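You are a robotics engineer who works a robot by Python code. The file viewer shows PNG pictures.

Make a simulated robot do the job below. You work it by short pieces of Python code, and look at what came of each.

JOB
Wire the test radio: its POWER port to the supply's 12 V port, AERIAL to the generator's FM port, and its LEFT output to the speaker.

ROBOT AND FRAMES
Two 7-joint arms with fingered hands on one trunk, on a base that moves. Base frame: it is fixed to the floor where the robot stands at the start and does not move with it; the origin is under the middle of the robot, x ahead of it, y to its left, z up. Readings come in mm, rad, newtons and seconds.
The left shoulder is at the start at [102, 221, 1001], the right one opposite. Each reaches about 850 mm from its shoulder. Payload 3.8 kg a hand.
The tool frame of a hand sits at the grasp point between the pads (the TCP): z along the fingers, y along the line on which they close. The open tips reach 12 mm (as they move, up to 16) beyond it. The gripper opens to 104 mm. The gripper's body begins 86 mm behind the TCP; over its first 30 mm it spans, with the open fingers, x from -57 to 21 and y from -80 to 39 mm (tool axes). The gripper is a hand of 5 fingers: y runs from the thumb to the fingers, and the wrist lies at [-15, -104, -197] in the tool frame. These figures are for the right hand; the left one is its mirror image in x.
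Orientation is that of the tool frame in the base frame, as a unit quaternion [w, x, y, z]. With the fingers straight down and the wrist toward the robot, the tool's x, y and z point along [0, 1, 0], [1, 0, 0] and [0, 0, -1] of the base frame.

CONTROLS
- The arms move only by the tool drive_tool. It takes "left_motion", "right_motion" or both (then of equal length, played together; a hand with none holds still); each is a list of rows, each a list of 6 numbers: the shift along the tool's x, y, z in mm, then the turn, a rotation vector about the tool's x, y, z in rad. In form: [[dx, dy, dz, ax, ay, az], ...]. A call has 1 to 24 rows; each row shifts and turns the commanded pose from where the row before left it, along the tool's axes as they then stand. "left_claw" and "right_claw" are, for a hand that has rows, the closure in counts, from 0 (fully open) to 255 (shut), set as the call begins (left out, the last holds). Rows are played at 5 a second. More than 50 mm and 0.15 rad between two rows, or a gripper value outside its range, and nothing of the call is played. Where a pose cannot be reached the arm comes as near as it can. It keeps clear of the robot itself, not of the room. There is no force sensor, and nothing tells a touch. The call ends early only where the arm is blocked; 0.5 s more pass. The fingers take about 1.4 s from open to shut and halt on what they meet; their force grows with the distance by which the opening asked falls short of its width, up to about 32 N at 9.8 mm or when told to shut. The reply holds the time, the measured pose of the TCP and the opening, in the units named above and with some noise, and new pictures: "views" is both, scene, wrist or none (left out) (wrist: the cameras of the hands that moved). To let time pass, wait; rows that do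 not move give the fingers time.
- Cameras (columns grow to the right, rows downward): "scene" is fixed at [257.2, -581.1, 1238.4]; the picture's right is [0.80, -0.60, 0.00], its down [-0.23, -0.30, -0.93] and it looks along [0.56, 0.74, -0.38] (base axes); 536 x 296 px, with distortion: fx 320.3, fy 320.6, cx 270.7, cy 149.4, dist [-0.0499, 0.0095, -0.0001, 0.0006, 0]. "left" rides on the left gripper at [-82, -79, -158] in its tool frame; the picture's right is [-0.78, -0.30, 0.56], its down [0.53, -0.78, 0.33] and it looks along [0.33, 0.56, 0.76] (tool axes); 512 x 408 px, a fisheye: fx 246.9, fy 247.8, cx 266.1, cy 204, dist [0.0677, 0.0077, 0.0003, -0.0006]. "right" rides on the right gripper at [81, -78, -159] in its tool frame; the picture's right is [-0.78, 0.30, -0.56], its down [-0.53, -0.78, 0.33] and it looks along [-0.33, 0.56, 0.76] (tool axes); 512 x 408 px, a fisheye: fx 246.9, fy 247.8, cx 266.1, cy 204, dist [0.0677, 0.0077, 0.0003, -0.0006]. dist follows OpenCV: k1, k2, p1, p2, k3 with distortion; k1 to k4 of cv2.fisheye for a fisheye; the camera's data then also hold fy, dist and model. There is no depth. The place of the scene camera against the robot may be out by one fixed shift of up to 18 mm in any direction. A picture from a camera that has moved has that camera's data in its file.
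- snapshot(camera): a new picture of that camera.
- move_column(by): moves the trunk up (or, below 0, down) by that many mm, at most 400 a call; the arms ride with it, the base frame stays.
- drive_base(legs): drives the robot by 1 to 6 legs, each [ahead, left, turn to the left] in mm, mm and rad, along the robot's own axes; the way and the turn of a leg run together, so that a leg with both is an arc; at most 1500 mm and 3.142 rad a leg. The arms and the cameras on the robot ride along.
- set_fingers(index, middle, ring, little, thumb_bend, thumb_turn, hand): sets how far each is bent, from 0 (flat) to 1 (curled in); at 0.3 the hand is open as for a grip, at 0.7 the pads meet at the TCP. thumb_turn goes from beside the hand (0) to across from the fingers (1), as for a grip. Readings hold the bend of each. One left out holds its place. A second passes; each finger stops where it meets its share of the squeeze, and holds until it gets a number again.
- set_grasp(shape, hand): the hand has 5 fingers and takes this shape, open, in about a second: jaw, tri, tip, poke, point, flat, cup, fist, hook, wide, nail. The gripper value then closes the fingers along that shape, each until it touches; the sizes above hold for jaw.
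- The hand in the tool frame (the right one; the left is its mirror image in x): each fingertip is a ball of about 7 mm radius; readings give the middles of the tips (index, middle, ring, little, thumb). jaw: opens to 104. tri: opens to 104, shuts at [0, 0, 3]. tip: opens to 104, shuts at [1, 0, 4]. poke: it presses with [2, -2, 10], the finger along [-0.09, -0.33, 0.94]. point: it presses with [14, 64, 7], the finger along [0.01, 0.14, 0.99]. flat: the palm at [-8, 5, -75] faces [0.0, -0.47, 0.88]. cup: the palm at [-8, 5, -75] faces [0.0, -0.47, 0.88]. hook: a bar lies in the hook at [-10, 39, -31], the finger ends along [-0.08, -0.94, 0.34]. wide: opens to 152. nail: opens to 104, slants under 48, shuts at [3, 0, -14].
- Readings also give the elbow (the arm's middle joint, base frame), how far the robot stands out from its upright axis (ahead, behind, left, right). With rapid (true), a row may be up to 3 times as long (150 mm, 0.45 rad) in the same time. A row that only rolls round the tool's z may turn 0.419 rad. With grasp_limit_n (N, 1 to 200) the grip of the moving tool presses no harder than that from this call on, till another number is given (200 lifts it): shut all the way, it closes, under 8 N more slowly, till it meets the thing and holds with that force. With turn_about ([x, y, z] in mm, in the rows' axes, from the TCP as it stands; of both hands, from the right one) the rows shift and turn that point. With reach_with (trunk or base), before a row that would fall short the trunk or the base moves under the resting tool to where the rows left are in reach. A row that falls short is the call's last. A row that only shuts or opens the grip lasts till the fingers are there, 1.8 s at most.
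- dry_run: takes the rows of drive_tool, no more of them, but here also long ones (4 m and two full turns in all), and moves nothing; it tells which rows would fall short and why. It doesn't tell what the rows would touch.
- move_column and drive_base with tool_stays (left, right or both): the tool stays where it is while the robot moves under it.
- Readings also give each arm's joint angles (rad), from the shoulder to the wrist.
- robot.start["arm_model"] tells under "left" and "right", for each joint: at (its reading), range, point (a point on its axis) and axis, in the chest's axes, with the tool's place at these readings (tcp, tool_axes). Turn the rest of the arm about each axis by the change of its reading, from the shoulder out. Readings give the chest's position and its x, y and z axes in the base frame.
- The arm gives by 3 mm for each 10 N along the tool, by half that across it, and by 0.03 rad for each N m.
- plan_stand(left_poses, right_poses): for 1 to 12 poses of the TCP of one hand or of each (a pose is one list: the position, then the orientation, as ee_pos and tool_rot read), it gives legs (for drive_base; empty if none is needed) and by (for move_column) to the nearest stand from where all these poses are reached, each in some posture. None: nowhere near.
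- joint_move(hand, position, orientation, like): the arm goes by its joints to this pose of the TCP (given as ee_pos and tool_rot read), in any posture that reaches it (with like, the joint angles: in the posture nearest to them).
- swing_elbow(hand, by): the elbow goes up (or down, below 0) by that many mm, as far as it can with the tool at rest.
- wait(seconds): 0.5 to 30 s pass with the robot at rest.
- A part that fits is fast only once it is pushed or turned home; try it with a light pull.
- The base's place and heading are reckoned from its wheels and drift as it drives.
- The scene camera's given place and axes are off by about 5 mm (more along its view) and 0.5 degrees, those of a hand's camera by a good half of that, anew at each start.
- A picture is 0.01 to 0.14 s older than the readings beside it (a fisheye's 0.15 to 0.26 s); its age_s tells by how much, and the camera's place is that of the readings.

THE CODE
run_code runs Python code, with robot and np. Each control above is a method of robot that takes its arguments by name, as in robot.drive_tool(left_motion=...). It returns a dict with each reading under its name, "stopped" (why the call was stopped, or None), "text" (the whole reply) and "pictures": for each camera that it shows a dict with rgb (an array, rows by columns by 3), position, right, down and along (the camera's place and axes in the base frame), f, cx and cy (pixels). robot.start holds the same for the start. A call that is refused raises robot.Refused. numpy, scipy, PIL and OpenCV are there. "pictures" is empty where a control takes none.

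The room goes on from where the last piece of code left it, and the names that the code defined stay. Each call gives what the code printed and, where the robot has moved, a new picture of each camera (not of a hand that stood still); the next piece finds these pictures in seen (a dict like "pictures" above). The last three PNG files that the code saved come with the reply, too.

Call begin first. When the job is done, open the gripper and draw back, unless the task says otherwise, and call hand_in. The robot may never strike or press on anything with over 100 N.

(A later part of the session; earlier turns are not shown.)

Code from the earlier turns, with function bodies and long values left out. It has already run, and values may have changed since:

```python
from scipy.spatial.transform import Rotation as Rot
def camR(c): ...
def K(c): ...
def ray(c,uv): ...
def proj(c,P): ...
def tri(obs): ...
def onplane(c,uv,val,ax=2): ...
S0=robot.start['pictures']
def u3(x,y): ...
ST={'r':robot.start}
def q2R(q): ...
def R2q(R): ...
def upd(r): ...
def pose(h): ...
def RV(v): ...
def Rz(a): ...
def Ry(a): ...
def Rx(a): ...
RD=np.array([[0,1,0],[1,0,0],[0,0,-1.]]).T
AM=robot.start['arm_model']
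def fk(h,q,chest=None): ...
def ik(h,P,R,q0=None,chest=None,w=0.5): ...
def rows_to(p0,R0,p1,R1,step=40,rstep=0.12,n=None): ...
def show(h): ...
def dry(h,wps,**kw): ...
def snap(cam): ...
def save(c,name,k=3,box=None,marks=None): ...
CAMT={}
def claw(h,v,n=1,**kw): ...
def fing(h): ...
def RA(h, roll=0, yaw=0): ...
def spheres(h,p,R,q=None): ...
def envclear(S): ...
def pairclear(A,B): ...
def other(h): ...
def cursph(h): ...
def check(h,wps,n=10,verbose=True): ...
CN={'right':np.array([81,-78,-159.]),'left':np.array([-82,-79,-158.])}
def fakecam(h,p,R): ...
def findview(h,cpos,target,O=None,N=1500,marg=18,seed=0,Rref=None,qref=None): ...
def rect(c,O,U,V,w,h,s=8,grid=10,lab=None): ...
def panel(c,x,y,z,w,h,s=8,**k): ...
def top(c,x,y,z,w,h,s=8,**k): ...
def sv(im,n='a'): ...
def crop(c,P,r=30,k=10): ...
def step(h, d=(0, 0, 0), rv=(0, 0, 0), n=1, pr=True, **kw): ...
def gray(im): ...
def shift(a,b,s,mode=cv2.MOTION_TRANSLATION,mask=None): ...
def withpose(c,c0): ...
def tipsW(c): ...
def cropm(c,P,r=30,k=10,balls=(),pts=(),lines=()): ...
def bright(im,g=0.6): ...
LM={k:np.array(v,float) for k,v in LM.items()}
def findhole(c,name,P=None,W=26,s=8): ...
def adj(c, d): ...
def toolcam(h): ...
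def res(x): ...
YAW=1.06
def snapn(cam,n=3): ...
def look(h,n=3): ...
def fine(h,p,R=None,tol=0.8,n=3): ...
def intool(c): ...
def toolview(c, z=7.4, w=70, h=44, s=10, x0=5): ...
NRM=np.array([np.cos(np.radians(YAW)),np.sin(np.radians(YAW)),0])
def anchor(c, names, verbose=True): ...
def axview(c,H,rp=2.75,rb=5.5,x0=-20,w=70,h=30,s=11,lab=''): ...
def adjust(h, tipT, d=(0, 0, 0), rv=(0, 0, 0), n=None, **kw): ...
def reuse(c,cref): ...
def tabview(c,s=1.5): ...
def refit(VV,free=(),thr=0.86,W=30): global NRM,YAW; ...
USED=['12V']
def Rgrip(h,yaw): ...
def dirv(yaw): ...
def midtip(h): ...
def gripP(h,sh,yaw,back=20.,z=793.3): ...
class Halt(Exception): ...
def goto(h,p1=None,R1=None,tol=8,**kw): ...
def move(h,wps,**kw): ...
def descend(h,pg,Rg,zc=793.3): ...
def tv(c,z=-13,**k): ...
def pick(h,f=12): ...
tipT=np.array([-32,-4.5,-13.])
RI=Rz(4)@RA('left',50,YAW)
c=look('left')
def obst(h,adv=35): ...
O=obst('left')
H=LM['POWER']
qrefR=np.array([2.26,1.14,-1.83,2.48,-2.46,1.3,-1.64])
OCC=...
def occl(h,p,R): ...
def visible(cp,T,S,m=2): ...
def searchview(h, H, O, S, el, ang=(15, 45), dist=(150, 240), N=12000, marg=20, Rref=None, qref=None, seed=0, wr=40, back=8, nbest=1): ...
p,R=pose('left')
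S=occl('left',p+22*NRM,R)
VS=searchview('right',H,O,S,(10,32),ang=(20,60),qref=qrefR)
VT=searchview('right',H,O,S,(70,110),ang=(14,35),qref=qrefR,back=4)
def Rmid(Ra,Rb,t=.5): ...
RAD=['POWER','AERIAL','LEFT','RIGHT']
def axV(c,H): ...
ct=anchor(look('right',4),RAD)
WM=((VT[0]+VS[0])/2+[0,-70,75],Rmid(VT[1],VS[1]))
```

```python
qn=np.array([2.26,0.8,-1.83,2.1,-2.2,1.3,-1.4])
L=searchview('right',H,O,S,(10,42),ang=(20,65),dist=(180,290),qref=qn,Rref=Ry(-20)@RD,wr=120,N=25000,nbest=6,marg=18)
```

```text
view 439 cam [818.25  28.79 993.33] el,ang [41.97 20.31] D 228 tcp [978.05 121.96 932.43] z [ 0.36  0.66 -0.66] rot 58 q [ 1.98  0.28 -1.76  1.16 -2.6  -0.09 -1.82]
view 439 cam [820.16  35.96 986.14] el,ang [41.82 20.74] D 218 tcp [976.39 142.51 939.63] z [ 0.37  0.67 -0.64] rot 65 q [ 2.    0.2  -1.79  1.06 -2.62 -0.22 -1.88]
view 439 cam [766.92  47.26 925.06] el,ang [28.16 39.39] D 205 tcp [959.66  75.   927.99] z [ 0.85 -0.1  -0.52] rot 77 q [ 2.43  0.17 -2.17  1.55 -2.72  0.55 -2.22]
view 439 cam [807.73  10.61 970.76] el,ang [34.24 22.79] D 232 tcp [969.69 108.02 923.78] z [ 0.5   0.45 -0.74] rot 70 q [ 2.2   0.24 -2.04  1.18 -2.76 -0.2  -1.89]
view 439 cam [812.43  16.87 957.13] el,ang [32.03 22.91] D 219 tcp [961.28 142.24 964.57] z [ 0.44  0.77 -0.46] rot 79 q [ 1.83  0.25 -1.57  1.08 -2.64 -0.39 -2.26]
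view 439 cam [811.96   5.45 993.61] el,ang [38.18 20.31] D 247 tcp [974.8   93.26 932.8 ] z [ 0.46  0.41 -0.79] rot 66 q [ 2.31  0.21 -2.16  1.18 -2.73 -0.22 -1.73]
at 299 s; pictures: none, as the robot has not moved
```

```python
VS=L[2]
PATH=[(VT[0]+[5,-50,70],VT[1]),(np.array([830,30,950.]),Ry(-20)@RD),(VS[0]+[-10,0,25],VS[1])]
move('right',PATH+[VS])
cs=anchor(look('right',4),RAD); show('right')
sv(np.hstack([axview(cs,H),axview(ct,H)]))
```

```text
right to [762.08  32.25 911.16] env 28 other 35 ikerr 0.0 q [ 2.23  0.14 -1.64  1.23 -1.24  1.77 -1.58]
right to [830.  30. 950.] env 67 other 82 ikerr 0.0 q [ 2.46  0.31 -1.82  1.86 -2.09  1.34 -1.49]
right to [949.66  75.   952.99] env 47 other 89 ikerr 0.0 q [ 2.48  0.19 -2.15  1.58 -2.64  0.55 -2.28]
right to [959.66  75.   927.99] env 23 other 89 ikerr 0.0 q [ 2.41  0.18 -2.14  1.55 -2.72  0.56 -2.26]
anchor ['POWER', 'AERIAL', 'LEFT', 'RIGHT'] [-0.12 -2.58  0.06  0.11  0.02  0.12] res 0.04847963727084448
right pos [959.5  77.  927.7] x [-0.46  0.35 -0.82] y [0.27 0.93 0.25] z [ 0.85 -0.1  -0.52] open 24.0 
   q [2.334, 0.216, -2.059, 1.543, -2.705, 0.586, -2.363] elbow [613.4, -278.5, 1114.1] t 306.5
at 307 s; pictures: scene, right, a.png
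```

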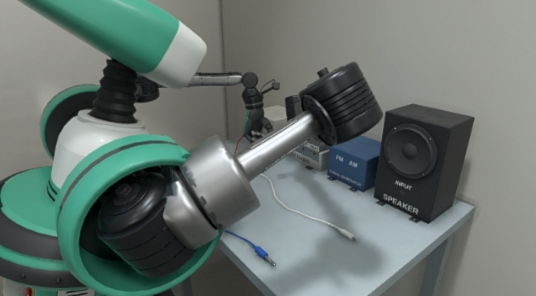

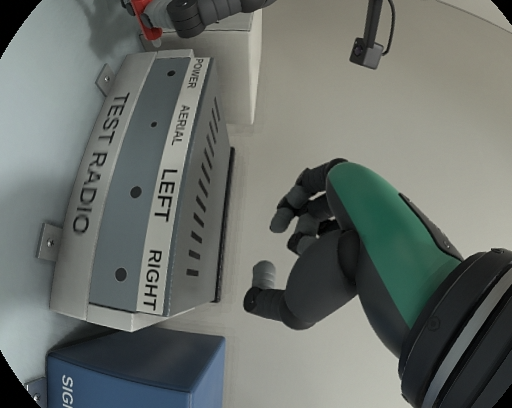

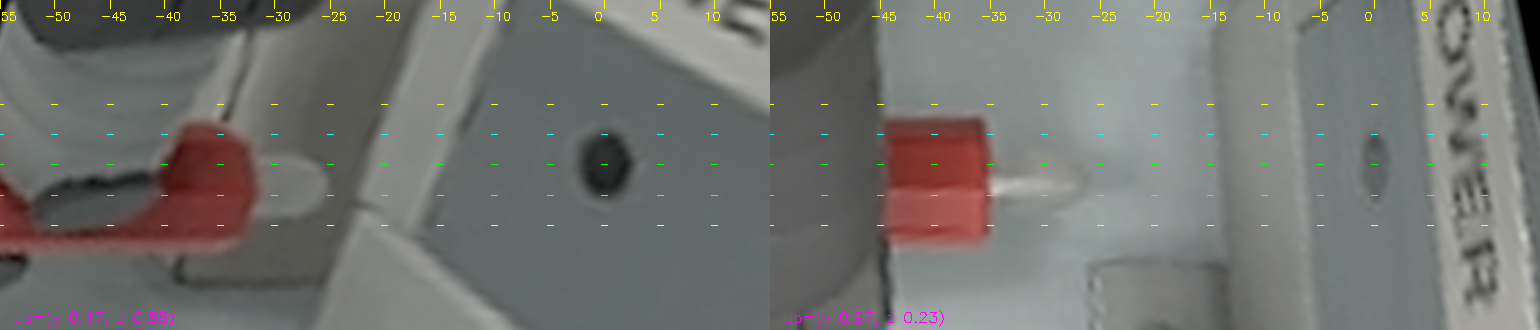

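```python
def solve2(c1,v1,c2,v2,H):
    A=np.array([(Rz(-YAW)@axV(c,H))[1:] for c in (c1,c2)]); return np.linalg.solve(A,[v1,v2])
adjust('left',tipT,(22.5,1.2,1.6))
cs=anchor(look('right',4),RAD[1:])
move('right',PATH[::-1]+[VT])
ct=anchor(look('right',4),RAD[1:])
sv(np.hstack([axview(cs,H),axview(ct,H)]))
```

```text
left tip [893.45 190.38 850.67] open 5.8
anchor ['AERIAL', 'LEFT', 'RIGHT'] [ 0.34 -2.82 -0.35  0.07  0.03  0.13] res 0.04370552212799339
right to [949.66  75.   952.99] env 25 other 79 ikerr 0.0 q [ 2.41  0.23 -2.06  1.58 -2.62  0.59 -2.4 ]
right to [830.  30. 950.] env 47 other 83 ikerr 0.0 q [ 2.36  0.33 -1.73  1.86 -2.15  1.41 -1.53]
right to [762.08  32.25 911.16] env 67 other 87 ikerr 0.0 q [ 2.15  0.14 -1.54  1.22 -1.34  1.83 -1.56]
right to [757.08  82.25 841.16] env 21 other 26 ikerr 0.0 q [ 2.05  0.01 -1.6   1.16 -1.4   1.71 -1.52]
anchor ['AERIAL'] [-0.04  0.67  0.51 -0.04  0.   -0.01] res 0.0035652086068012068
at 316 s; pictures: scene, right, left, a.png
```

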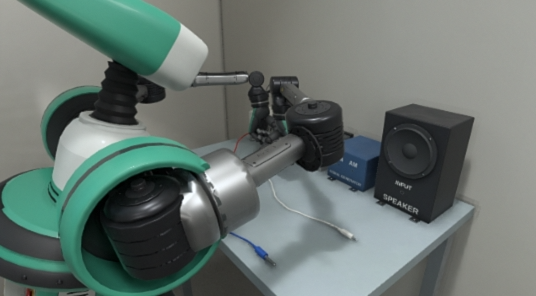

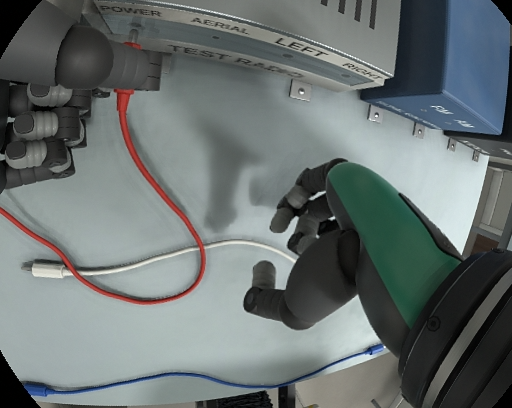

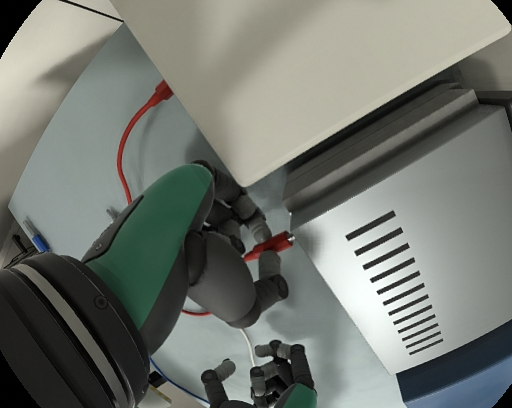

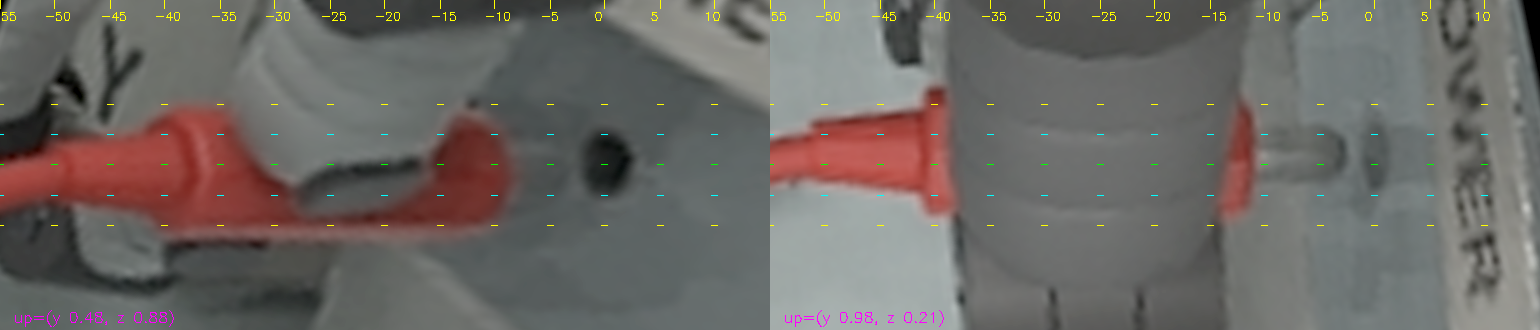

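```python
def feed(h,H,cref,steps,rp=2.75,rb=5.5,x0=-20):
    ims=[]; o=other(h)
    for d in steps:
        adjust(h,tipT,d); c=look(o,3); co=snapn(h,2); t=np.array(ST['r'][h+'_fingertips']); print('   tips',t[0],t[4])
        ims.append(np.hstack([axview(reuse(c,cref),H,rp,rb,x0=x0,h=24),tv(co,h=24,s=11)]))
        if ST['r'][h+'_opening']<2: print('grip lost?'); break
    sv(np.vstack(ims))
feed('left',H,ct,[(0.5,-0.7,1.4),(2.5,0,0),(2.5,0,0)])
```

```text
left tip [893.91 188.86 853.3 ] open 5.8
   tips [ -3.9   8.4 -13.1] [ -3.1 -12.9 -14.9]
left tip [896.91 189.06 853.4 ] open 5.8
   tips [ -3.9   8.4 -13.1] [ -3.1 -12.9 -14.9]
left tip [896.21 188.36 852.3 ] open 5.8
   tips [ -3.9   8.4 -13.1] [ -3.1 -12.9 -14.9]
at 320 s; pictures: scene, left, a.png
```

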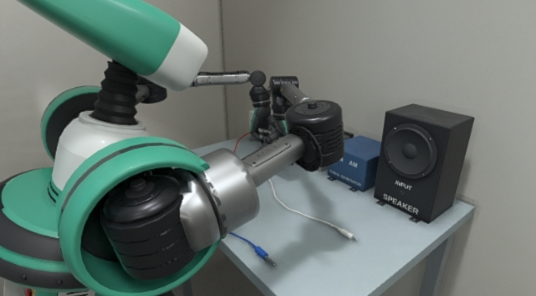

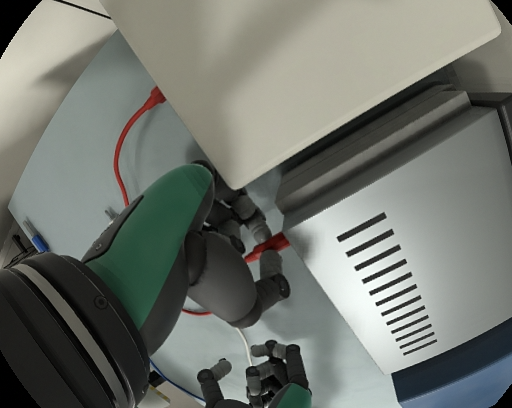

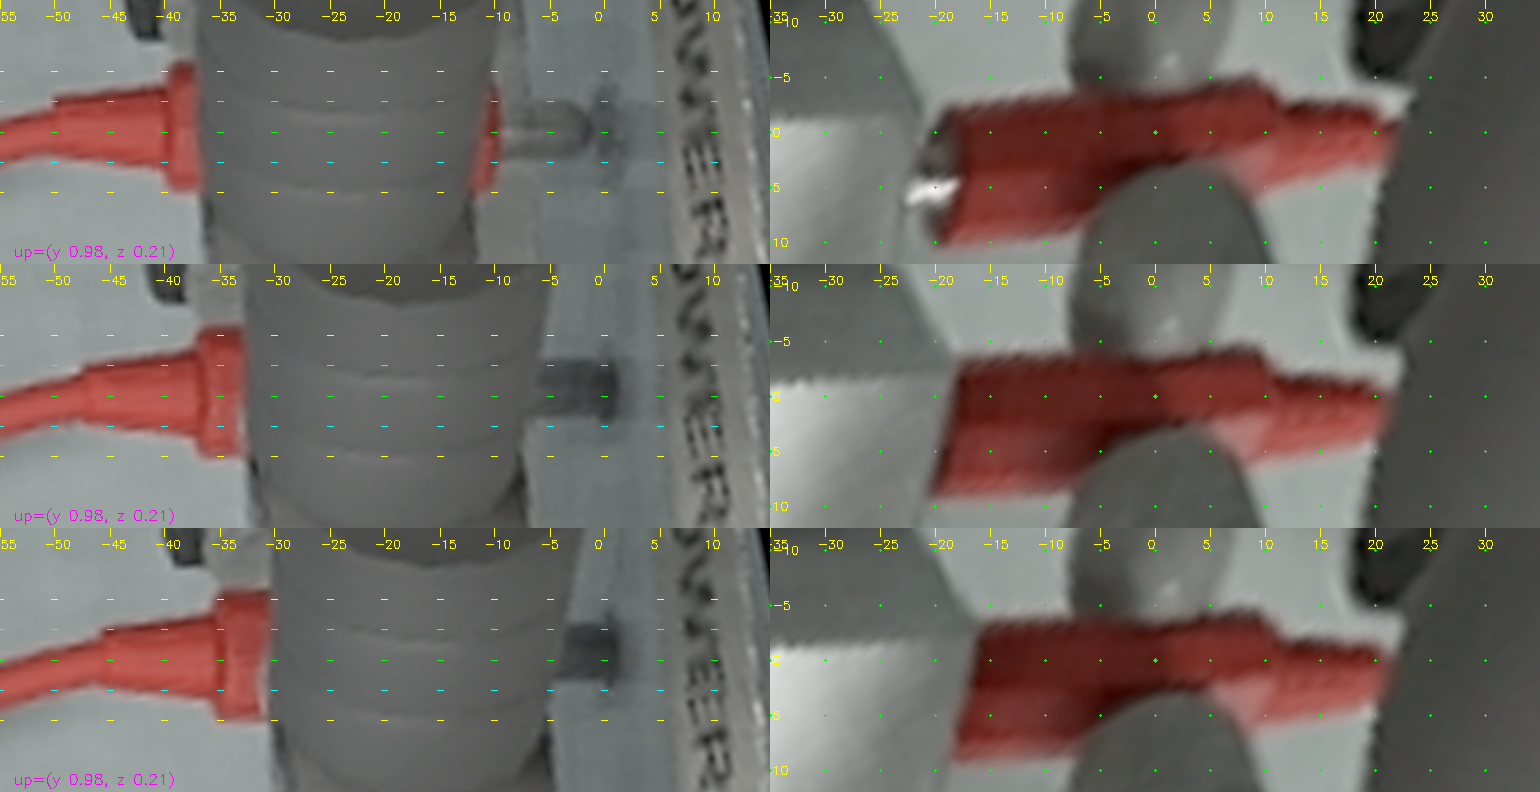

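```python
adjust('left',tipT,(0,0.5,-0.6))
claw('left',255,2,grasp_limit_n=18)
feed('left',H,ct,[(3,0,0),(3,0,0),(3,0,0),(2.5,0,0)])
```

```text
left tip [898.21 189.96 854.5 ] open 5.8
left tip [898.71 189.56 851.5 ] open 5.3
   tips [ -3.9   8.4 -13.1] [ -1.8 -12.2 -14.5]
left tip [902.04 191.64 853.65] open 5.3
   tips [ -3.9   8.4 -13.1] [ -1.8 -12.2 -14.5]
left tip [903.41 191.66 852.4 ] open 5.3
   tips [ -3.9   8.4 -13.1] [ -1.3 -12.  -15.1]
left tip [907.41 191.26 854.1 ] open 5.3
   tips [ -3.9   8.4 -13.1] [ -1.3 -12.  -15.1]
at 325 s; pictures: scene, left, a.png
```

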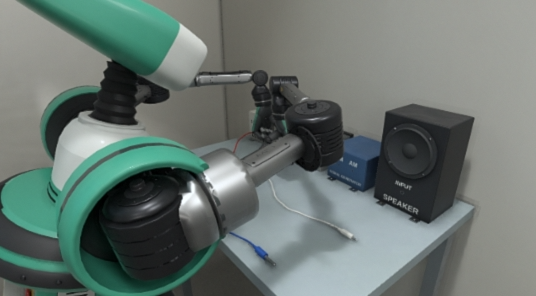

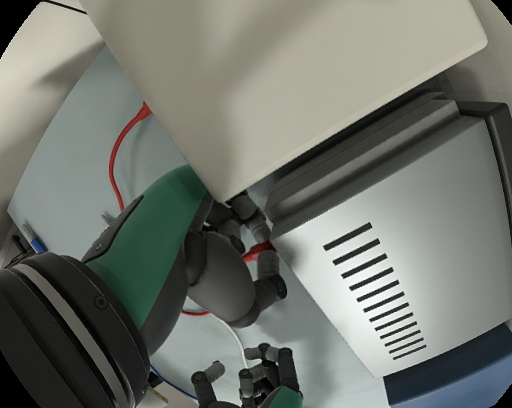

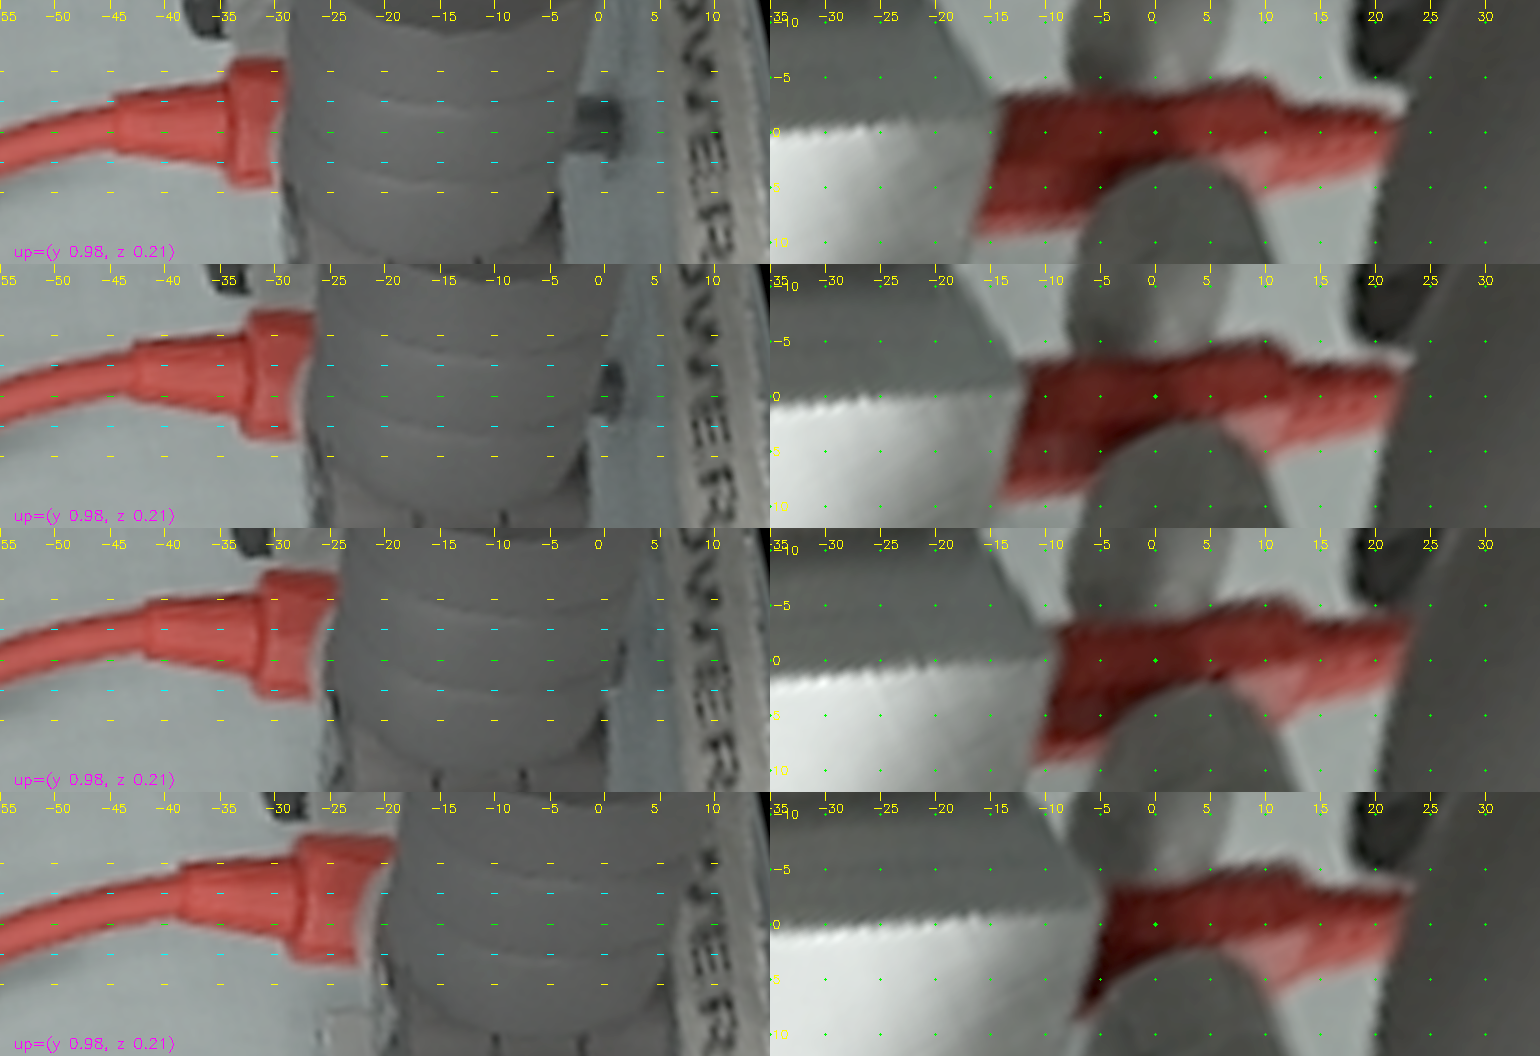

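```python
feed('left',H,ct,[(0.5,-1.5,0),(2,0,0),(1.5,0,0)])
```

```text
left tip [907.11 189.26 853.4 ] open 5.7
   tips [ -3.9   8.4 -13.1] [ -1.6 -11.7 -15.3]
left tip [907.61 188.76 853.3 ] open 5.9
   tips [ -3.9   8.4 -13.1] [ -1.6 -11.7 -15.3]
left tip [910.51 190.96 852.4 ] open 5.9
   tips [ -3.9   8.  -13.6] [ -1.6 -11.7 -15.3]
at 328 s; pictures: scene, a.png
```

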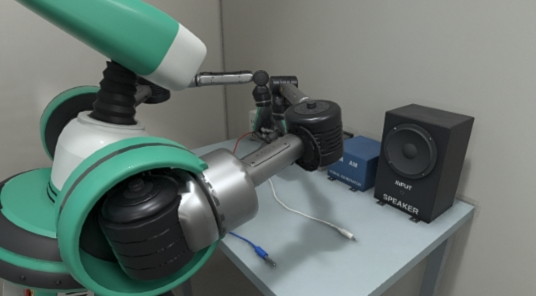

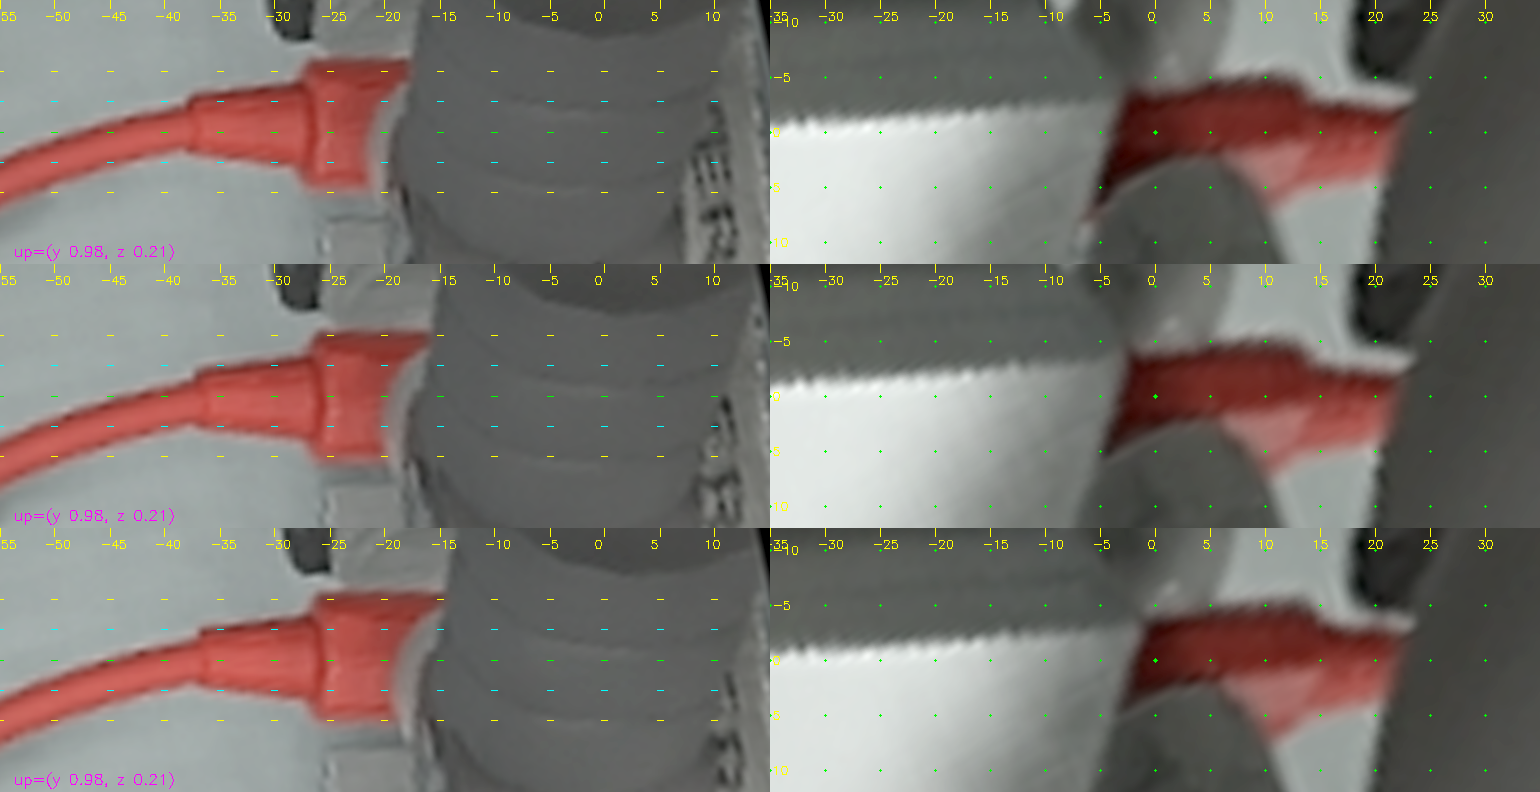

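```python
def release(h,H,cref,names,rp=2.75,rb=5.5,back=3):
    o=other(h)
    adjust(h,tipT,(-back,0,0))
    claw(h,255,3,grasp_limit_n=2)
    adjust(h,tipT,(-5,0,0)); c=look(o,3); im1=axview(reuse(c,cref),H,rp,rb)
    claw(h,195,3,grasp_limit_n=5); fing(h)
    p,R=pose(h); step(h,-30*R[:,2]-4*NRM,n=4,pr=False); step(h,-25*NRM-12*R[:,2]+[0,0,20],n=3,pr=False)
    c=anchor(look(o,4),names)
    sv(np.hstack([im1,axview(c,H,rp,rb)])); return c
c=release('left',H,ct,RAD[1:]); USED.append('POWER')
```

```text
left tip [910.08 190.97 852.38] open 5.9
left tip [907.93 189.67 853.94] open 6.1
nail open 25.2 bend [0.71, 0.93, 0.95, 0.96, 0.5, 1.0] tips [[-2.0, 19.9, -13.9], [8.4, -4.0, -46.7], [25.1, -7.1, -55.4], [34.9, -7.9, -61.9], [-3.2, -20.0, -14.6]]
anchor ['AERIAL'] [-0.39  0.17  0.04 -0.01 -0.01 -0.01] res 0.0016127033896680132
at 335 s; pictures: scene, left, a.png
```

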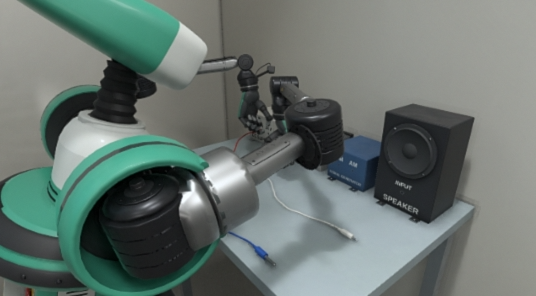

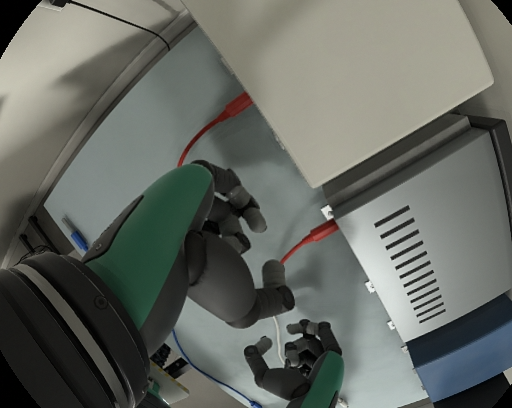

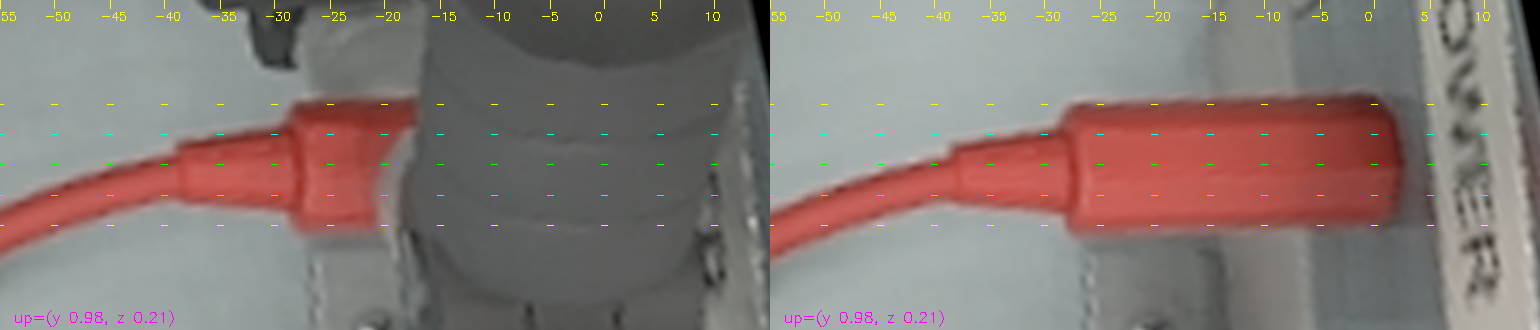

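```python
move('right',[(VT[0]+[0,-90,70],VT[1]),([750,-100,920],RD)])
move('left',[([800,270,950],RA('left',40,YAW)),([760,300,940],RD)])
r=upd(robot.drive_base(legs=[[0,145,0]])); print(r['robot x, y, heading'],r['stands out'])
V3=[look('left'),look('right')]
move('right',[([790,50,870],Ry(-22)@RD)]); V3.append(look('right'))
move('right',[([740,120,900],RD)]); V3.append(look('right'))
refit(V3)
show('left');show('right')
sv(top(V3[-1],720,190,803,450,400,2.2,grid=50))
```

```text
right to [757.08  -7.75 911.16] env 28 other 63 ikerr 0.0 q [ 2.17  0.28 -1.56  1.36 -1.31  1.81 -1.57]
right to [ 750. -100.  920.] env 77 other 156 ikerr 0.0 q [ 2.27  0.8  -1.58  2.16 -1.84  1.5  -1.78]
left to [800. 270. 950.] env 32 other 268 ikerr 0.0 q [ 2.39  1.08 -1.73  1.58  1.85 -1.81  2.11]
left to [760. 300. 940.] env 79 other 195 ikerr 0.0 q [ 2.44  1.48 -1.7   2.13  1.43 -1.38  0.67]
[248.6, 134.1, -0.015] [573.0, 361.0, 576.0, 468.0]
right to [790.  50. 870.] env 50 other 195 ikerr 0.0 q [ 2.15  0.82 -1.78  2.33 -2.5   1.42 -1.51]
right to [740. 120. 900.] env 53 other 125 ikerr 0.0 q [ 2.21  0.55 -1.56  2.09 -1.91  1.56 -1.61]
[(0, '5V'), (0, '24V'), (0, 'AERIAL'), (0, 'LEFT'), (1, '5V'), (1, '24V'), (1, 'AERIAL'), (1, 'LEFT'), (1, 'RIGHT'), (2, '5V'), (2, '24V'), (2, 'AERIAL'), (2, 'LEFT'), (2, 'RIGHT'), (3, '5V'), (3, '24V'), (3, 'AERIAL'), (3, 'LEFT')]
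shift [-0.15 -1.87 -0.23 -0.01] res 0.06922183974501195
0.8668231429818272 {'5V': array([892.36, 363.8 , 850.23]), '12V': array([893.04, 316.75, 850.15]), '24V': array([893.66, 269.74, 850.12]), 'POWER': array([894.89, 187.2 , 849.98]), 'AERIAL': array([895.68, 140.17, 849.84]), 'LEFT': array([896.39,  93.17, 849.74]), 'RIGHT': array([897.17,  46.15, 849.61]), 'FM': array([896.55, -48.26, 849.15]), 'AM': array([897.39, -95.27, 849.15]), 'INPUT': array([ 900.9 , -240.28,  849.15])}
left pos [760.3 446.  939.5] x [-0.  1. -0.] y [1.   0.   0.01] z [ 0.01  0.   -1.  ] open 25.2 
   q [2.313, 1.489, -1.569, 2.142, 1.419, -1.391, 0.679] elbow [400.6, 639.4, 1022.5] t 349.0
right pos [740.5 119.  901.7] x [0. 1. 0.] y [ 1.  0. -0.] z [-0.  0. -1.] open 24.0 
   q [2.22, 0.557, -1.571, 2.093, -1.892, 1.552, -1.607] elbow [595.8, -221.6, 1085.0] t 349.0
at 349 s; pictures: scene, right, left, a.png
```

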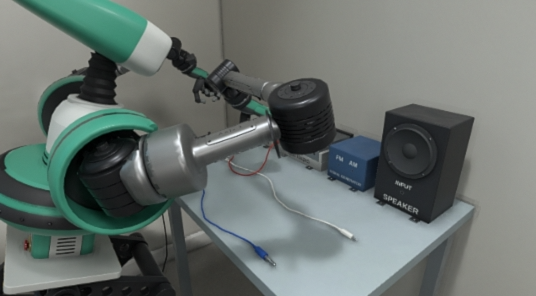

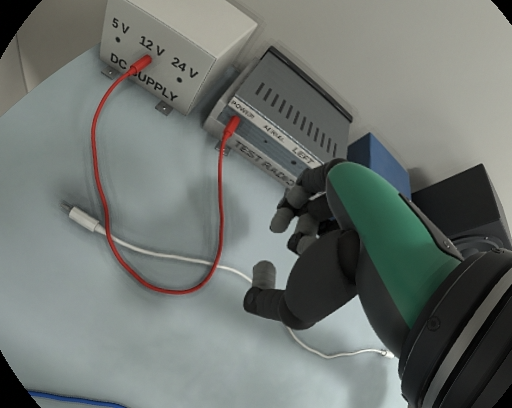

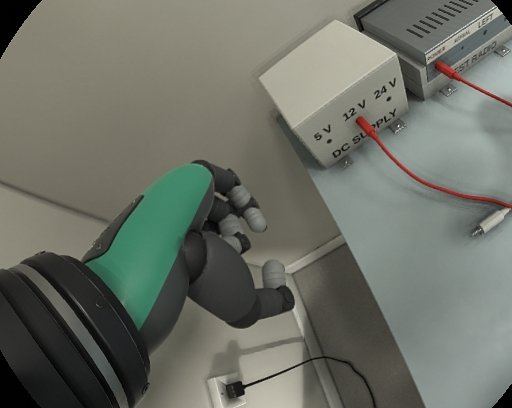

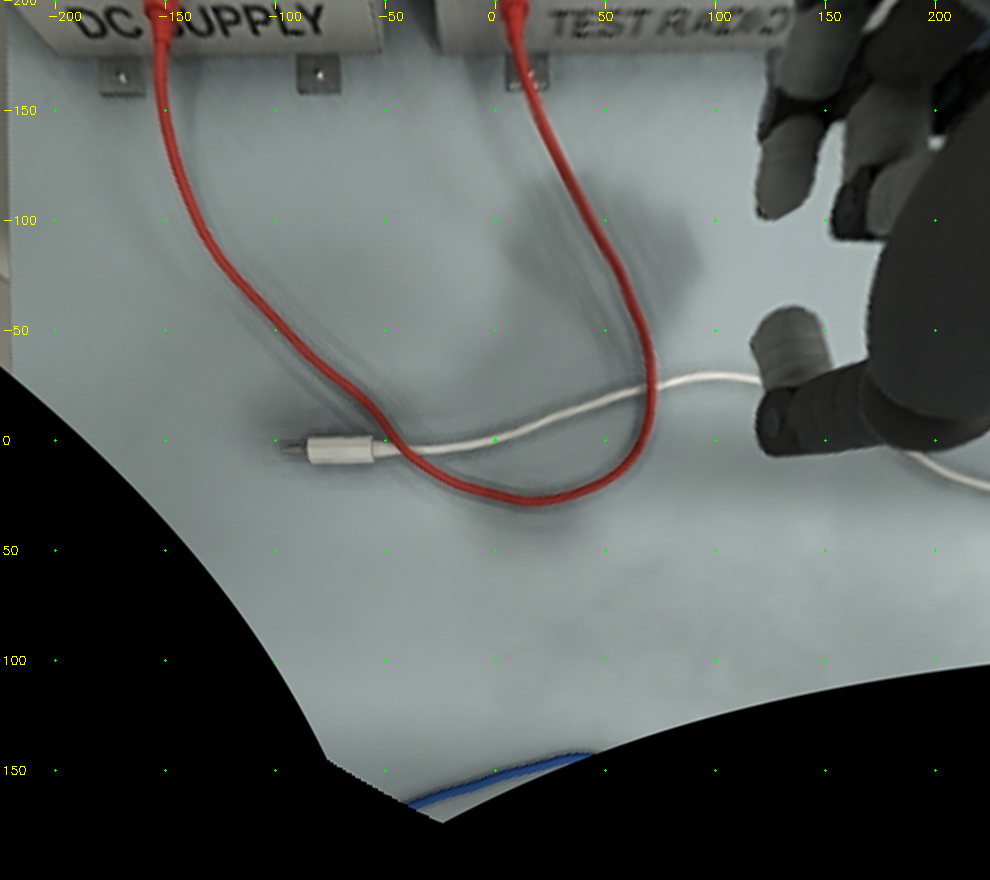

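```python
move('left',[([800,540,900],Rx(-30)@RD)])
upd(robot.set_grasp(shape='tip',hand='right')); claw('right',203,3,grasp_limit_n=4); fing('right')
move('right',[([715,266,840],RD)]); goto('right',[715,266,824],RD,step=8)
c=look('right')
sv(bright(np.hstack([top(c,716,260,805,80,60,9),cropm(c,c['tool'][0],54,5)]),0.8)); print(pose('right')[0])
```

```text
left to [800. 540. 900.] env 108 other 144 ikerr 0.0 q [ 2.21  1.61 -1.7   1.66  2.   -1.05  0.17]
tip open 23.2 bend [0.63, 0.93, 0.95, 0.96, 0.61, 1.0] tips [[0.6, 16.3, 2.5], [-9.3, -4.1, -46.9], [-25.1, -7.6, -55.0], [-35.5, -7.9, -62.5], [0.5, -18.3, 1.8]]
right to [715. 266. 840.] env 20 other 188 ikerr 0.0 q [ 2.14  0.04 -1.65  1.79 -1.99  1.56 -1.38]
right err [ 0.2 -0.2  1.7] rot [-0.08  0.08  0.16]
[714.9 264.1 824.9]
at 357 s; pictures: scene, right, left, a.png
```

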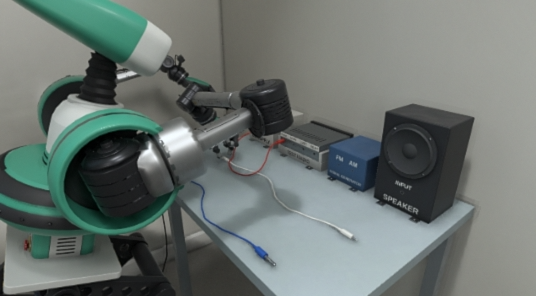

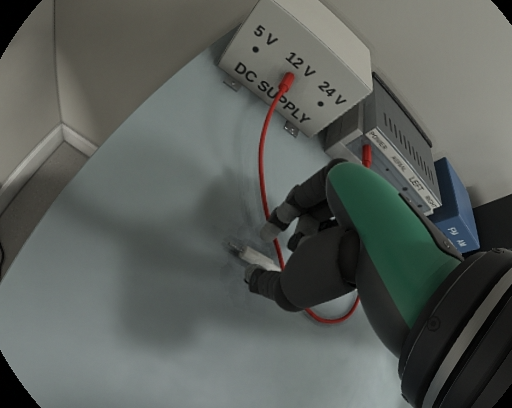

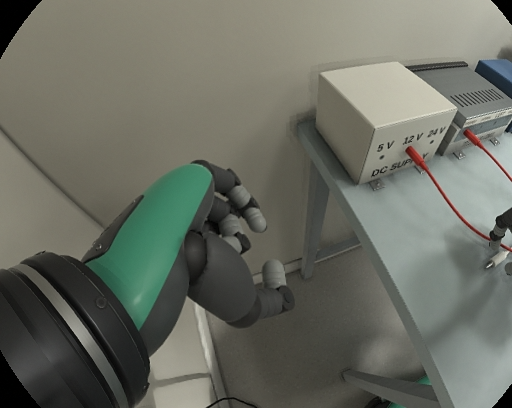

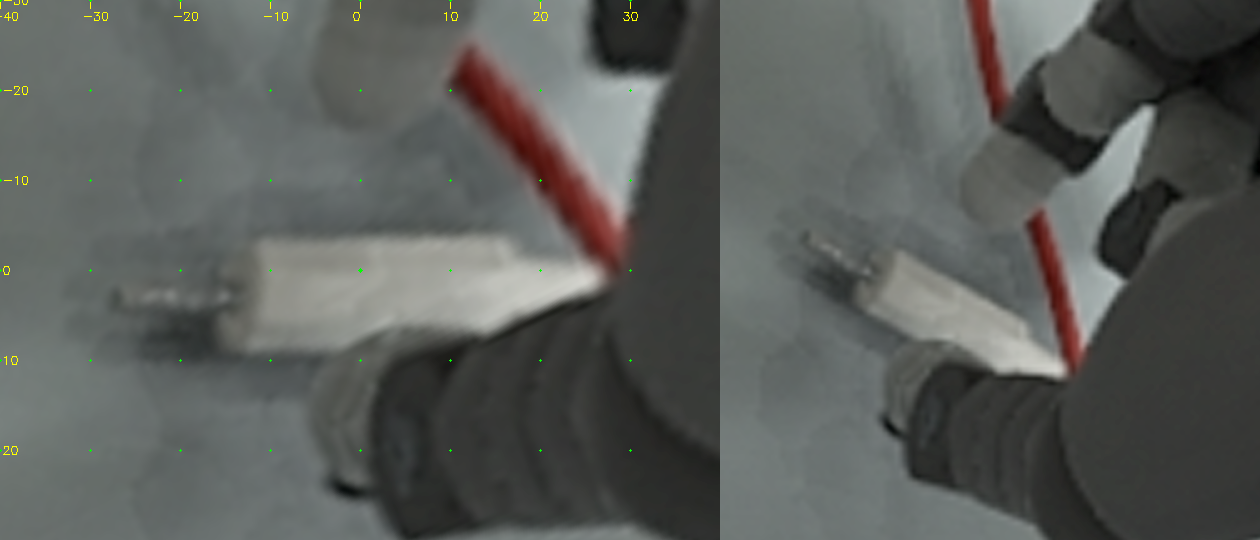

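```python
goto('right',[714,263,816],RD,step=5); step('right',(0,0,811.7-pose('right')[0][2]),n=2)
claw('right',255,4,grasp_limit_n=4); fing('right')
step('right',(0,0,2.5))
step('right',(-45,0,0),n=6); c1=look('right')
step('right',(-30,-25,0),n=5); c2=look('right')
sv(np.hstack([top(c,700,220,803,300,260,2.4,grid=50) for c in (c1,c2)]))
```

```text
right err [0.5 0.9 0.7] rot [0.   0.   0.16]
right pos [713.7 263.9 812.2] d [-0.8  0.  -4.5] drot [0. 0. 0.] open 23.4 tips [  0.6  16.3   2.5  -9.3  -4.1 -46.9   0.1 -18.3   3.3]
tip open 7.0 bend [0.66, 0.97, 0.99, 1.0, 0.67, 1.0] tips [[1.3, 10.3, 3.8], [-9.0, -2.6, -52.9], [-24.9, -7.0, -61.1], [-35.9, -6.4, -67.4], [-0.3, -11.3, 2.8]]
right pos [714.5 265.1 812.8] d [0.8 1.1 0.1] drot [-0.08  0.08 -0.  ] open 6.8 tips [  1.3  10.3   3.8  -8.3  -3.5 -54.7  -0.3 -11.3   2.8]
right pos [668.1 265.4 814.5] d [-46.4   0.3   1.7] drot [ 0.08 -0.08  0.  ] open 6.8 tips [  1.3  10.3   3.8  -8.3  -3.5 -54.7  -0.3 -11.3   2.8]
right pos [639.  237.9 812.9] d [-29.3 -27.5  -1.5] drot [0. 0. 0.] open 6.8 tips [  1.3  10.3   3.8  -8.3  -3.5 -54.7  -0.3 -11.3   2.8]
at 365 s; pictures: scene, right, a.png
```

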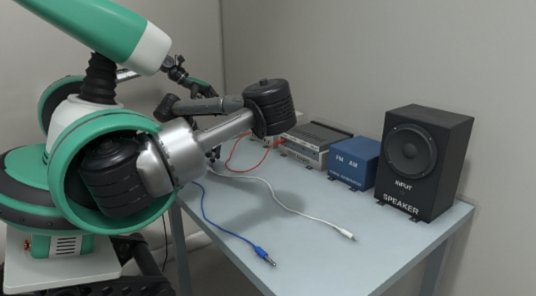

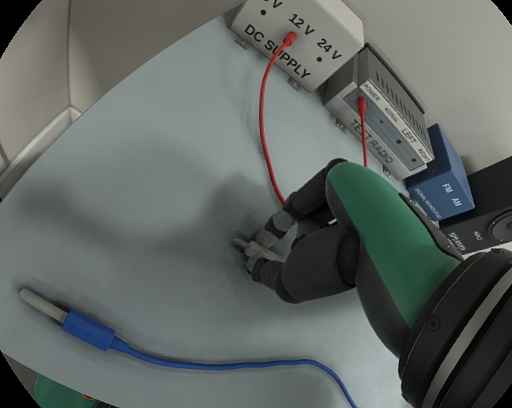

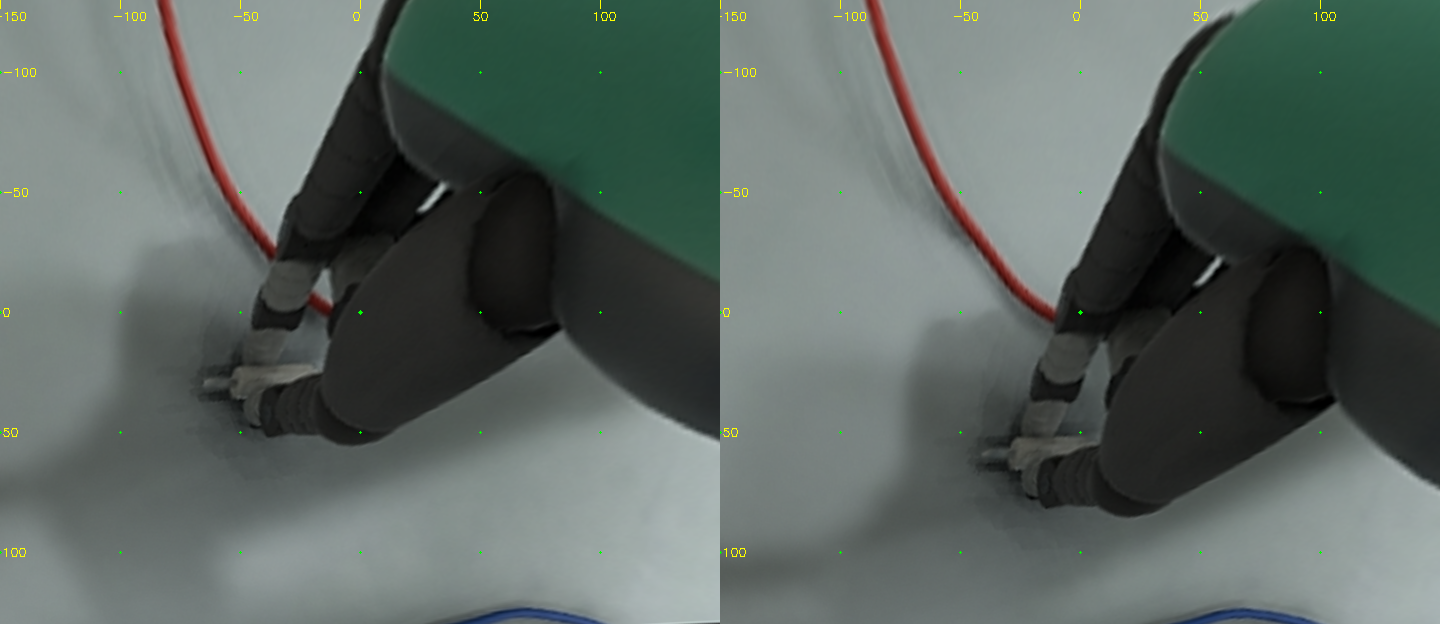

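```python
step('right',(0,0,-1.5),pr=False)
claw('right',200,3)
step('right',(0,0,45),n=4,pr=False)
upd(robot.set_grasp(shape='nail',hand='right')); claw('right',202,3,grasp_limit_n=5); fing('right')
move('right',[([650,110,870],RD)]); c=look('right')
sv(np.hstack([top(c,720,170,803,380,330,2.1,grid=50),bright(top(c,640,232,805,70,69.3,10),0.9)]))
```

```text
nail open 22.1 bend [0.72, 0.93, 0.95, 0.96, 0.5, 1.0] tips [[3.4, 17.7, -14.4], [-8.7, -3.9, -46.8], [-24.9, -7.6, -54.3], [-37.1, -7.6, -62.1], [2.3, -18.8, -15.0]]
right to [650. 110. 870.] env 38 other 252 ikerr 0.0 q [ 2.19  0.59 -1.56  2.4  -1.91  1.66 -1.35]
at 374 s; pictures: scene, right, a.png
```

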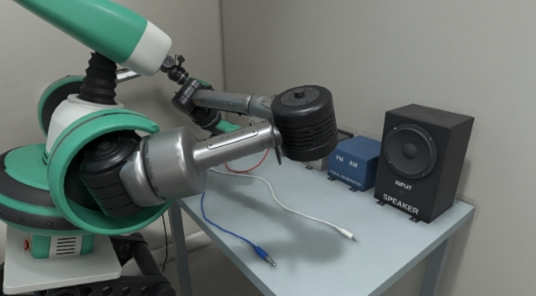

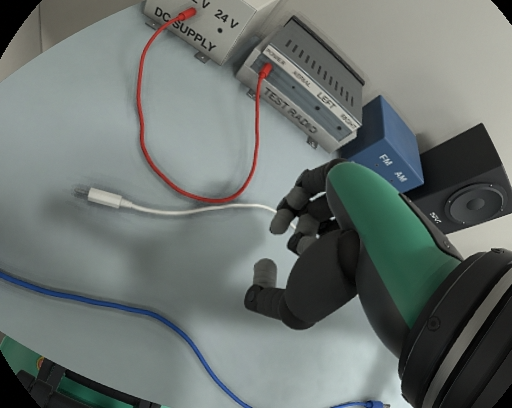

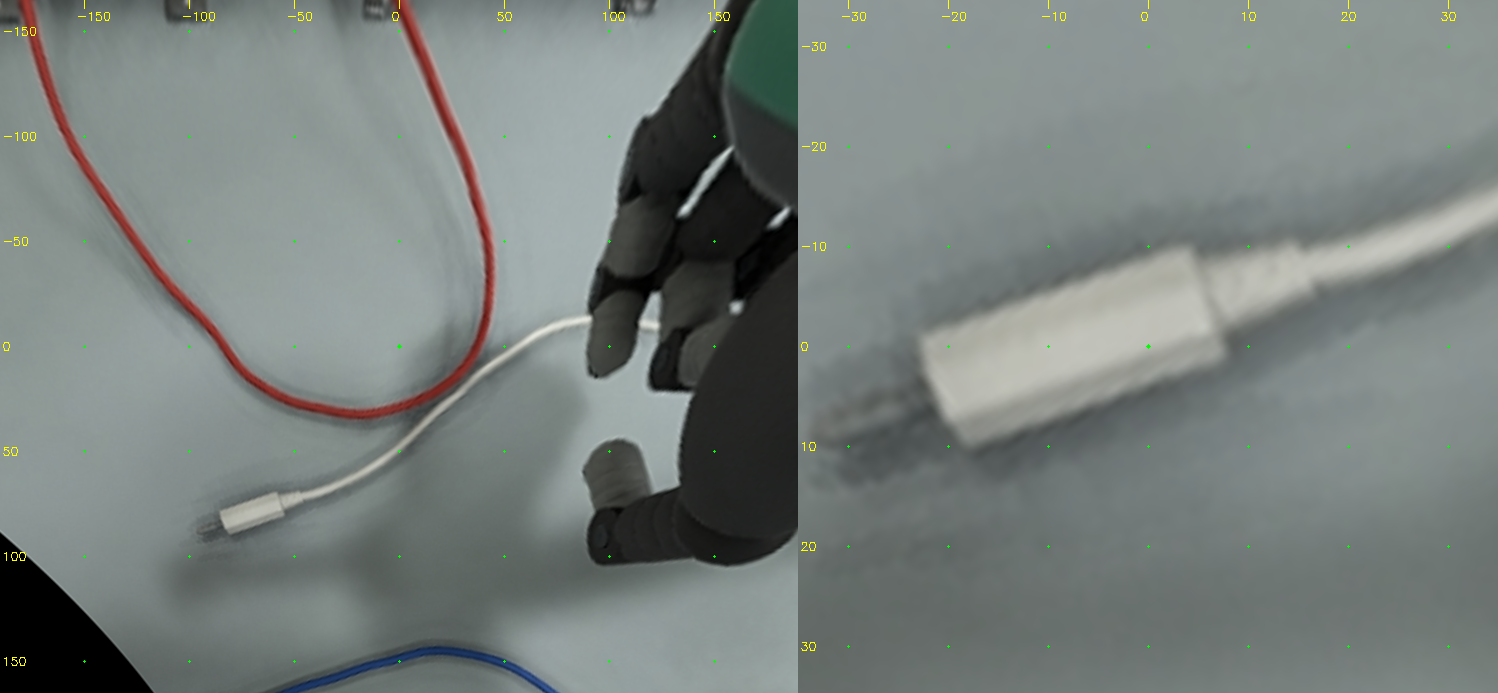

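```python
pg,Rg=gripP('right',(635.8,251),109)
move('right',[(pg+[0,0,45],Rg)]); goto('right',pg+[0,0,14],Rg,step=10)
c=look('right'); p=pose('right')[0]; print(p)
sv(tv(c,z=p[2]-805))
```

```text
right to [643.66 229.7  838.3 ] env 18 other 288 ikerr 0.0 q [ 2.12  0.25 -1.61  2.17 -2.03  1.48 -1.51]
right err [ 1.44 -3.    0.3 ] rot [-0.03  0.16  0.22]
[645.1 226.6 807.7]
at 377 s; pictures: scene, right, a.png
```

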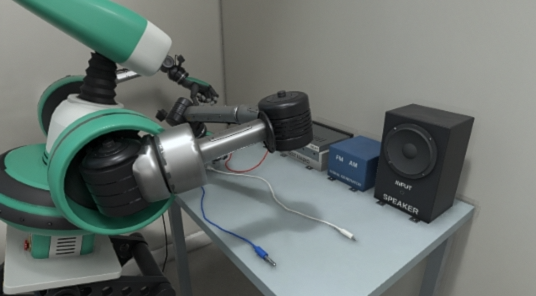

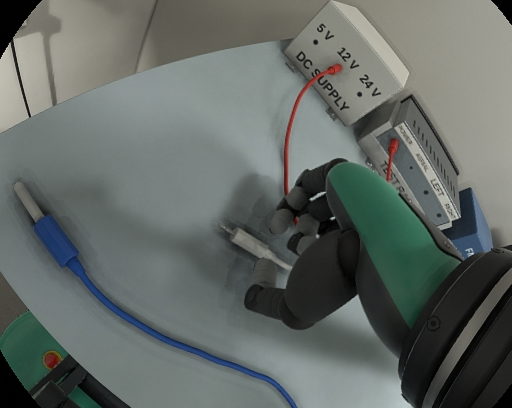

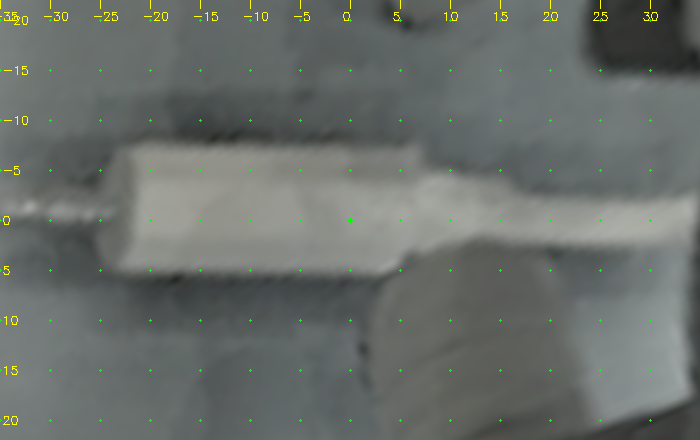

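```python
p,R=pose('right'); pg=p+R@np.array([3.8,1.3,0]); pg[2]=793.3
descend('right',pg,Rg); c1=look('right'); fing('right'); print(pose('right')[0])
sv(tv(c1,z=-11.8))
```

```text
right fine err [ 0.13 -0.72  1.  ]
[(np.float64(797.9), np.float64(797.4)), (np.float64(796.6), np.float64(795.5)), (np.float64(795.2), np.float64(795.3)), (np.float64(793.8), np.float64(794.0)), (np.float64(792.5), np.float64(791.3)), (np.float64(791.1), np.float64(791.6))]
nail open 20.5 bend [0.72, 0.93, 0.95, 0.96, 0.5, 1.0] tips [[3.3, 17.1, -13.9], [-8.7, -3.9, -46.8], [-24.9, -7.6, -54.3], [-37.1, -7.6, -62.1], [1.7, -19.0, -14.7]]
[645.1 230.6 791.8]
at 382 s; pictures: scene, right, a.png
```

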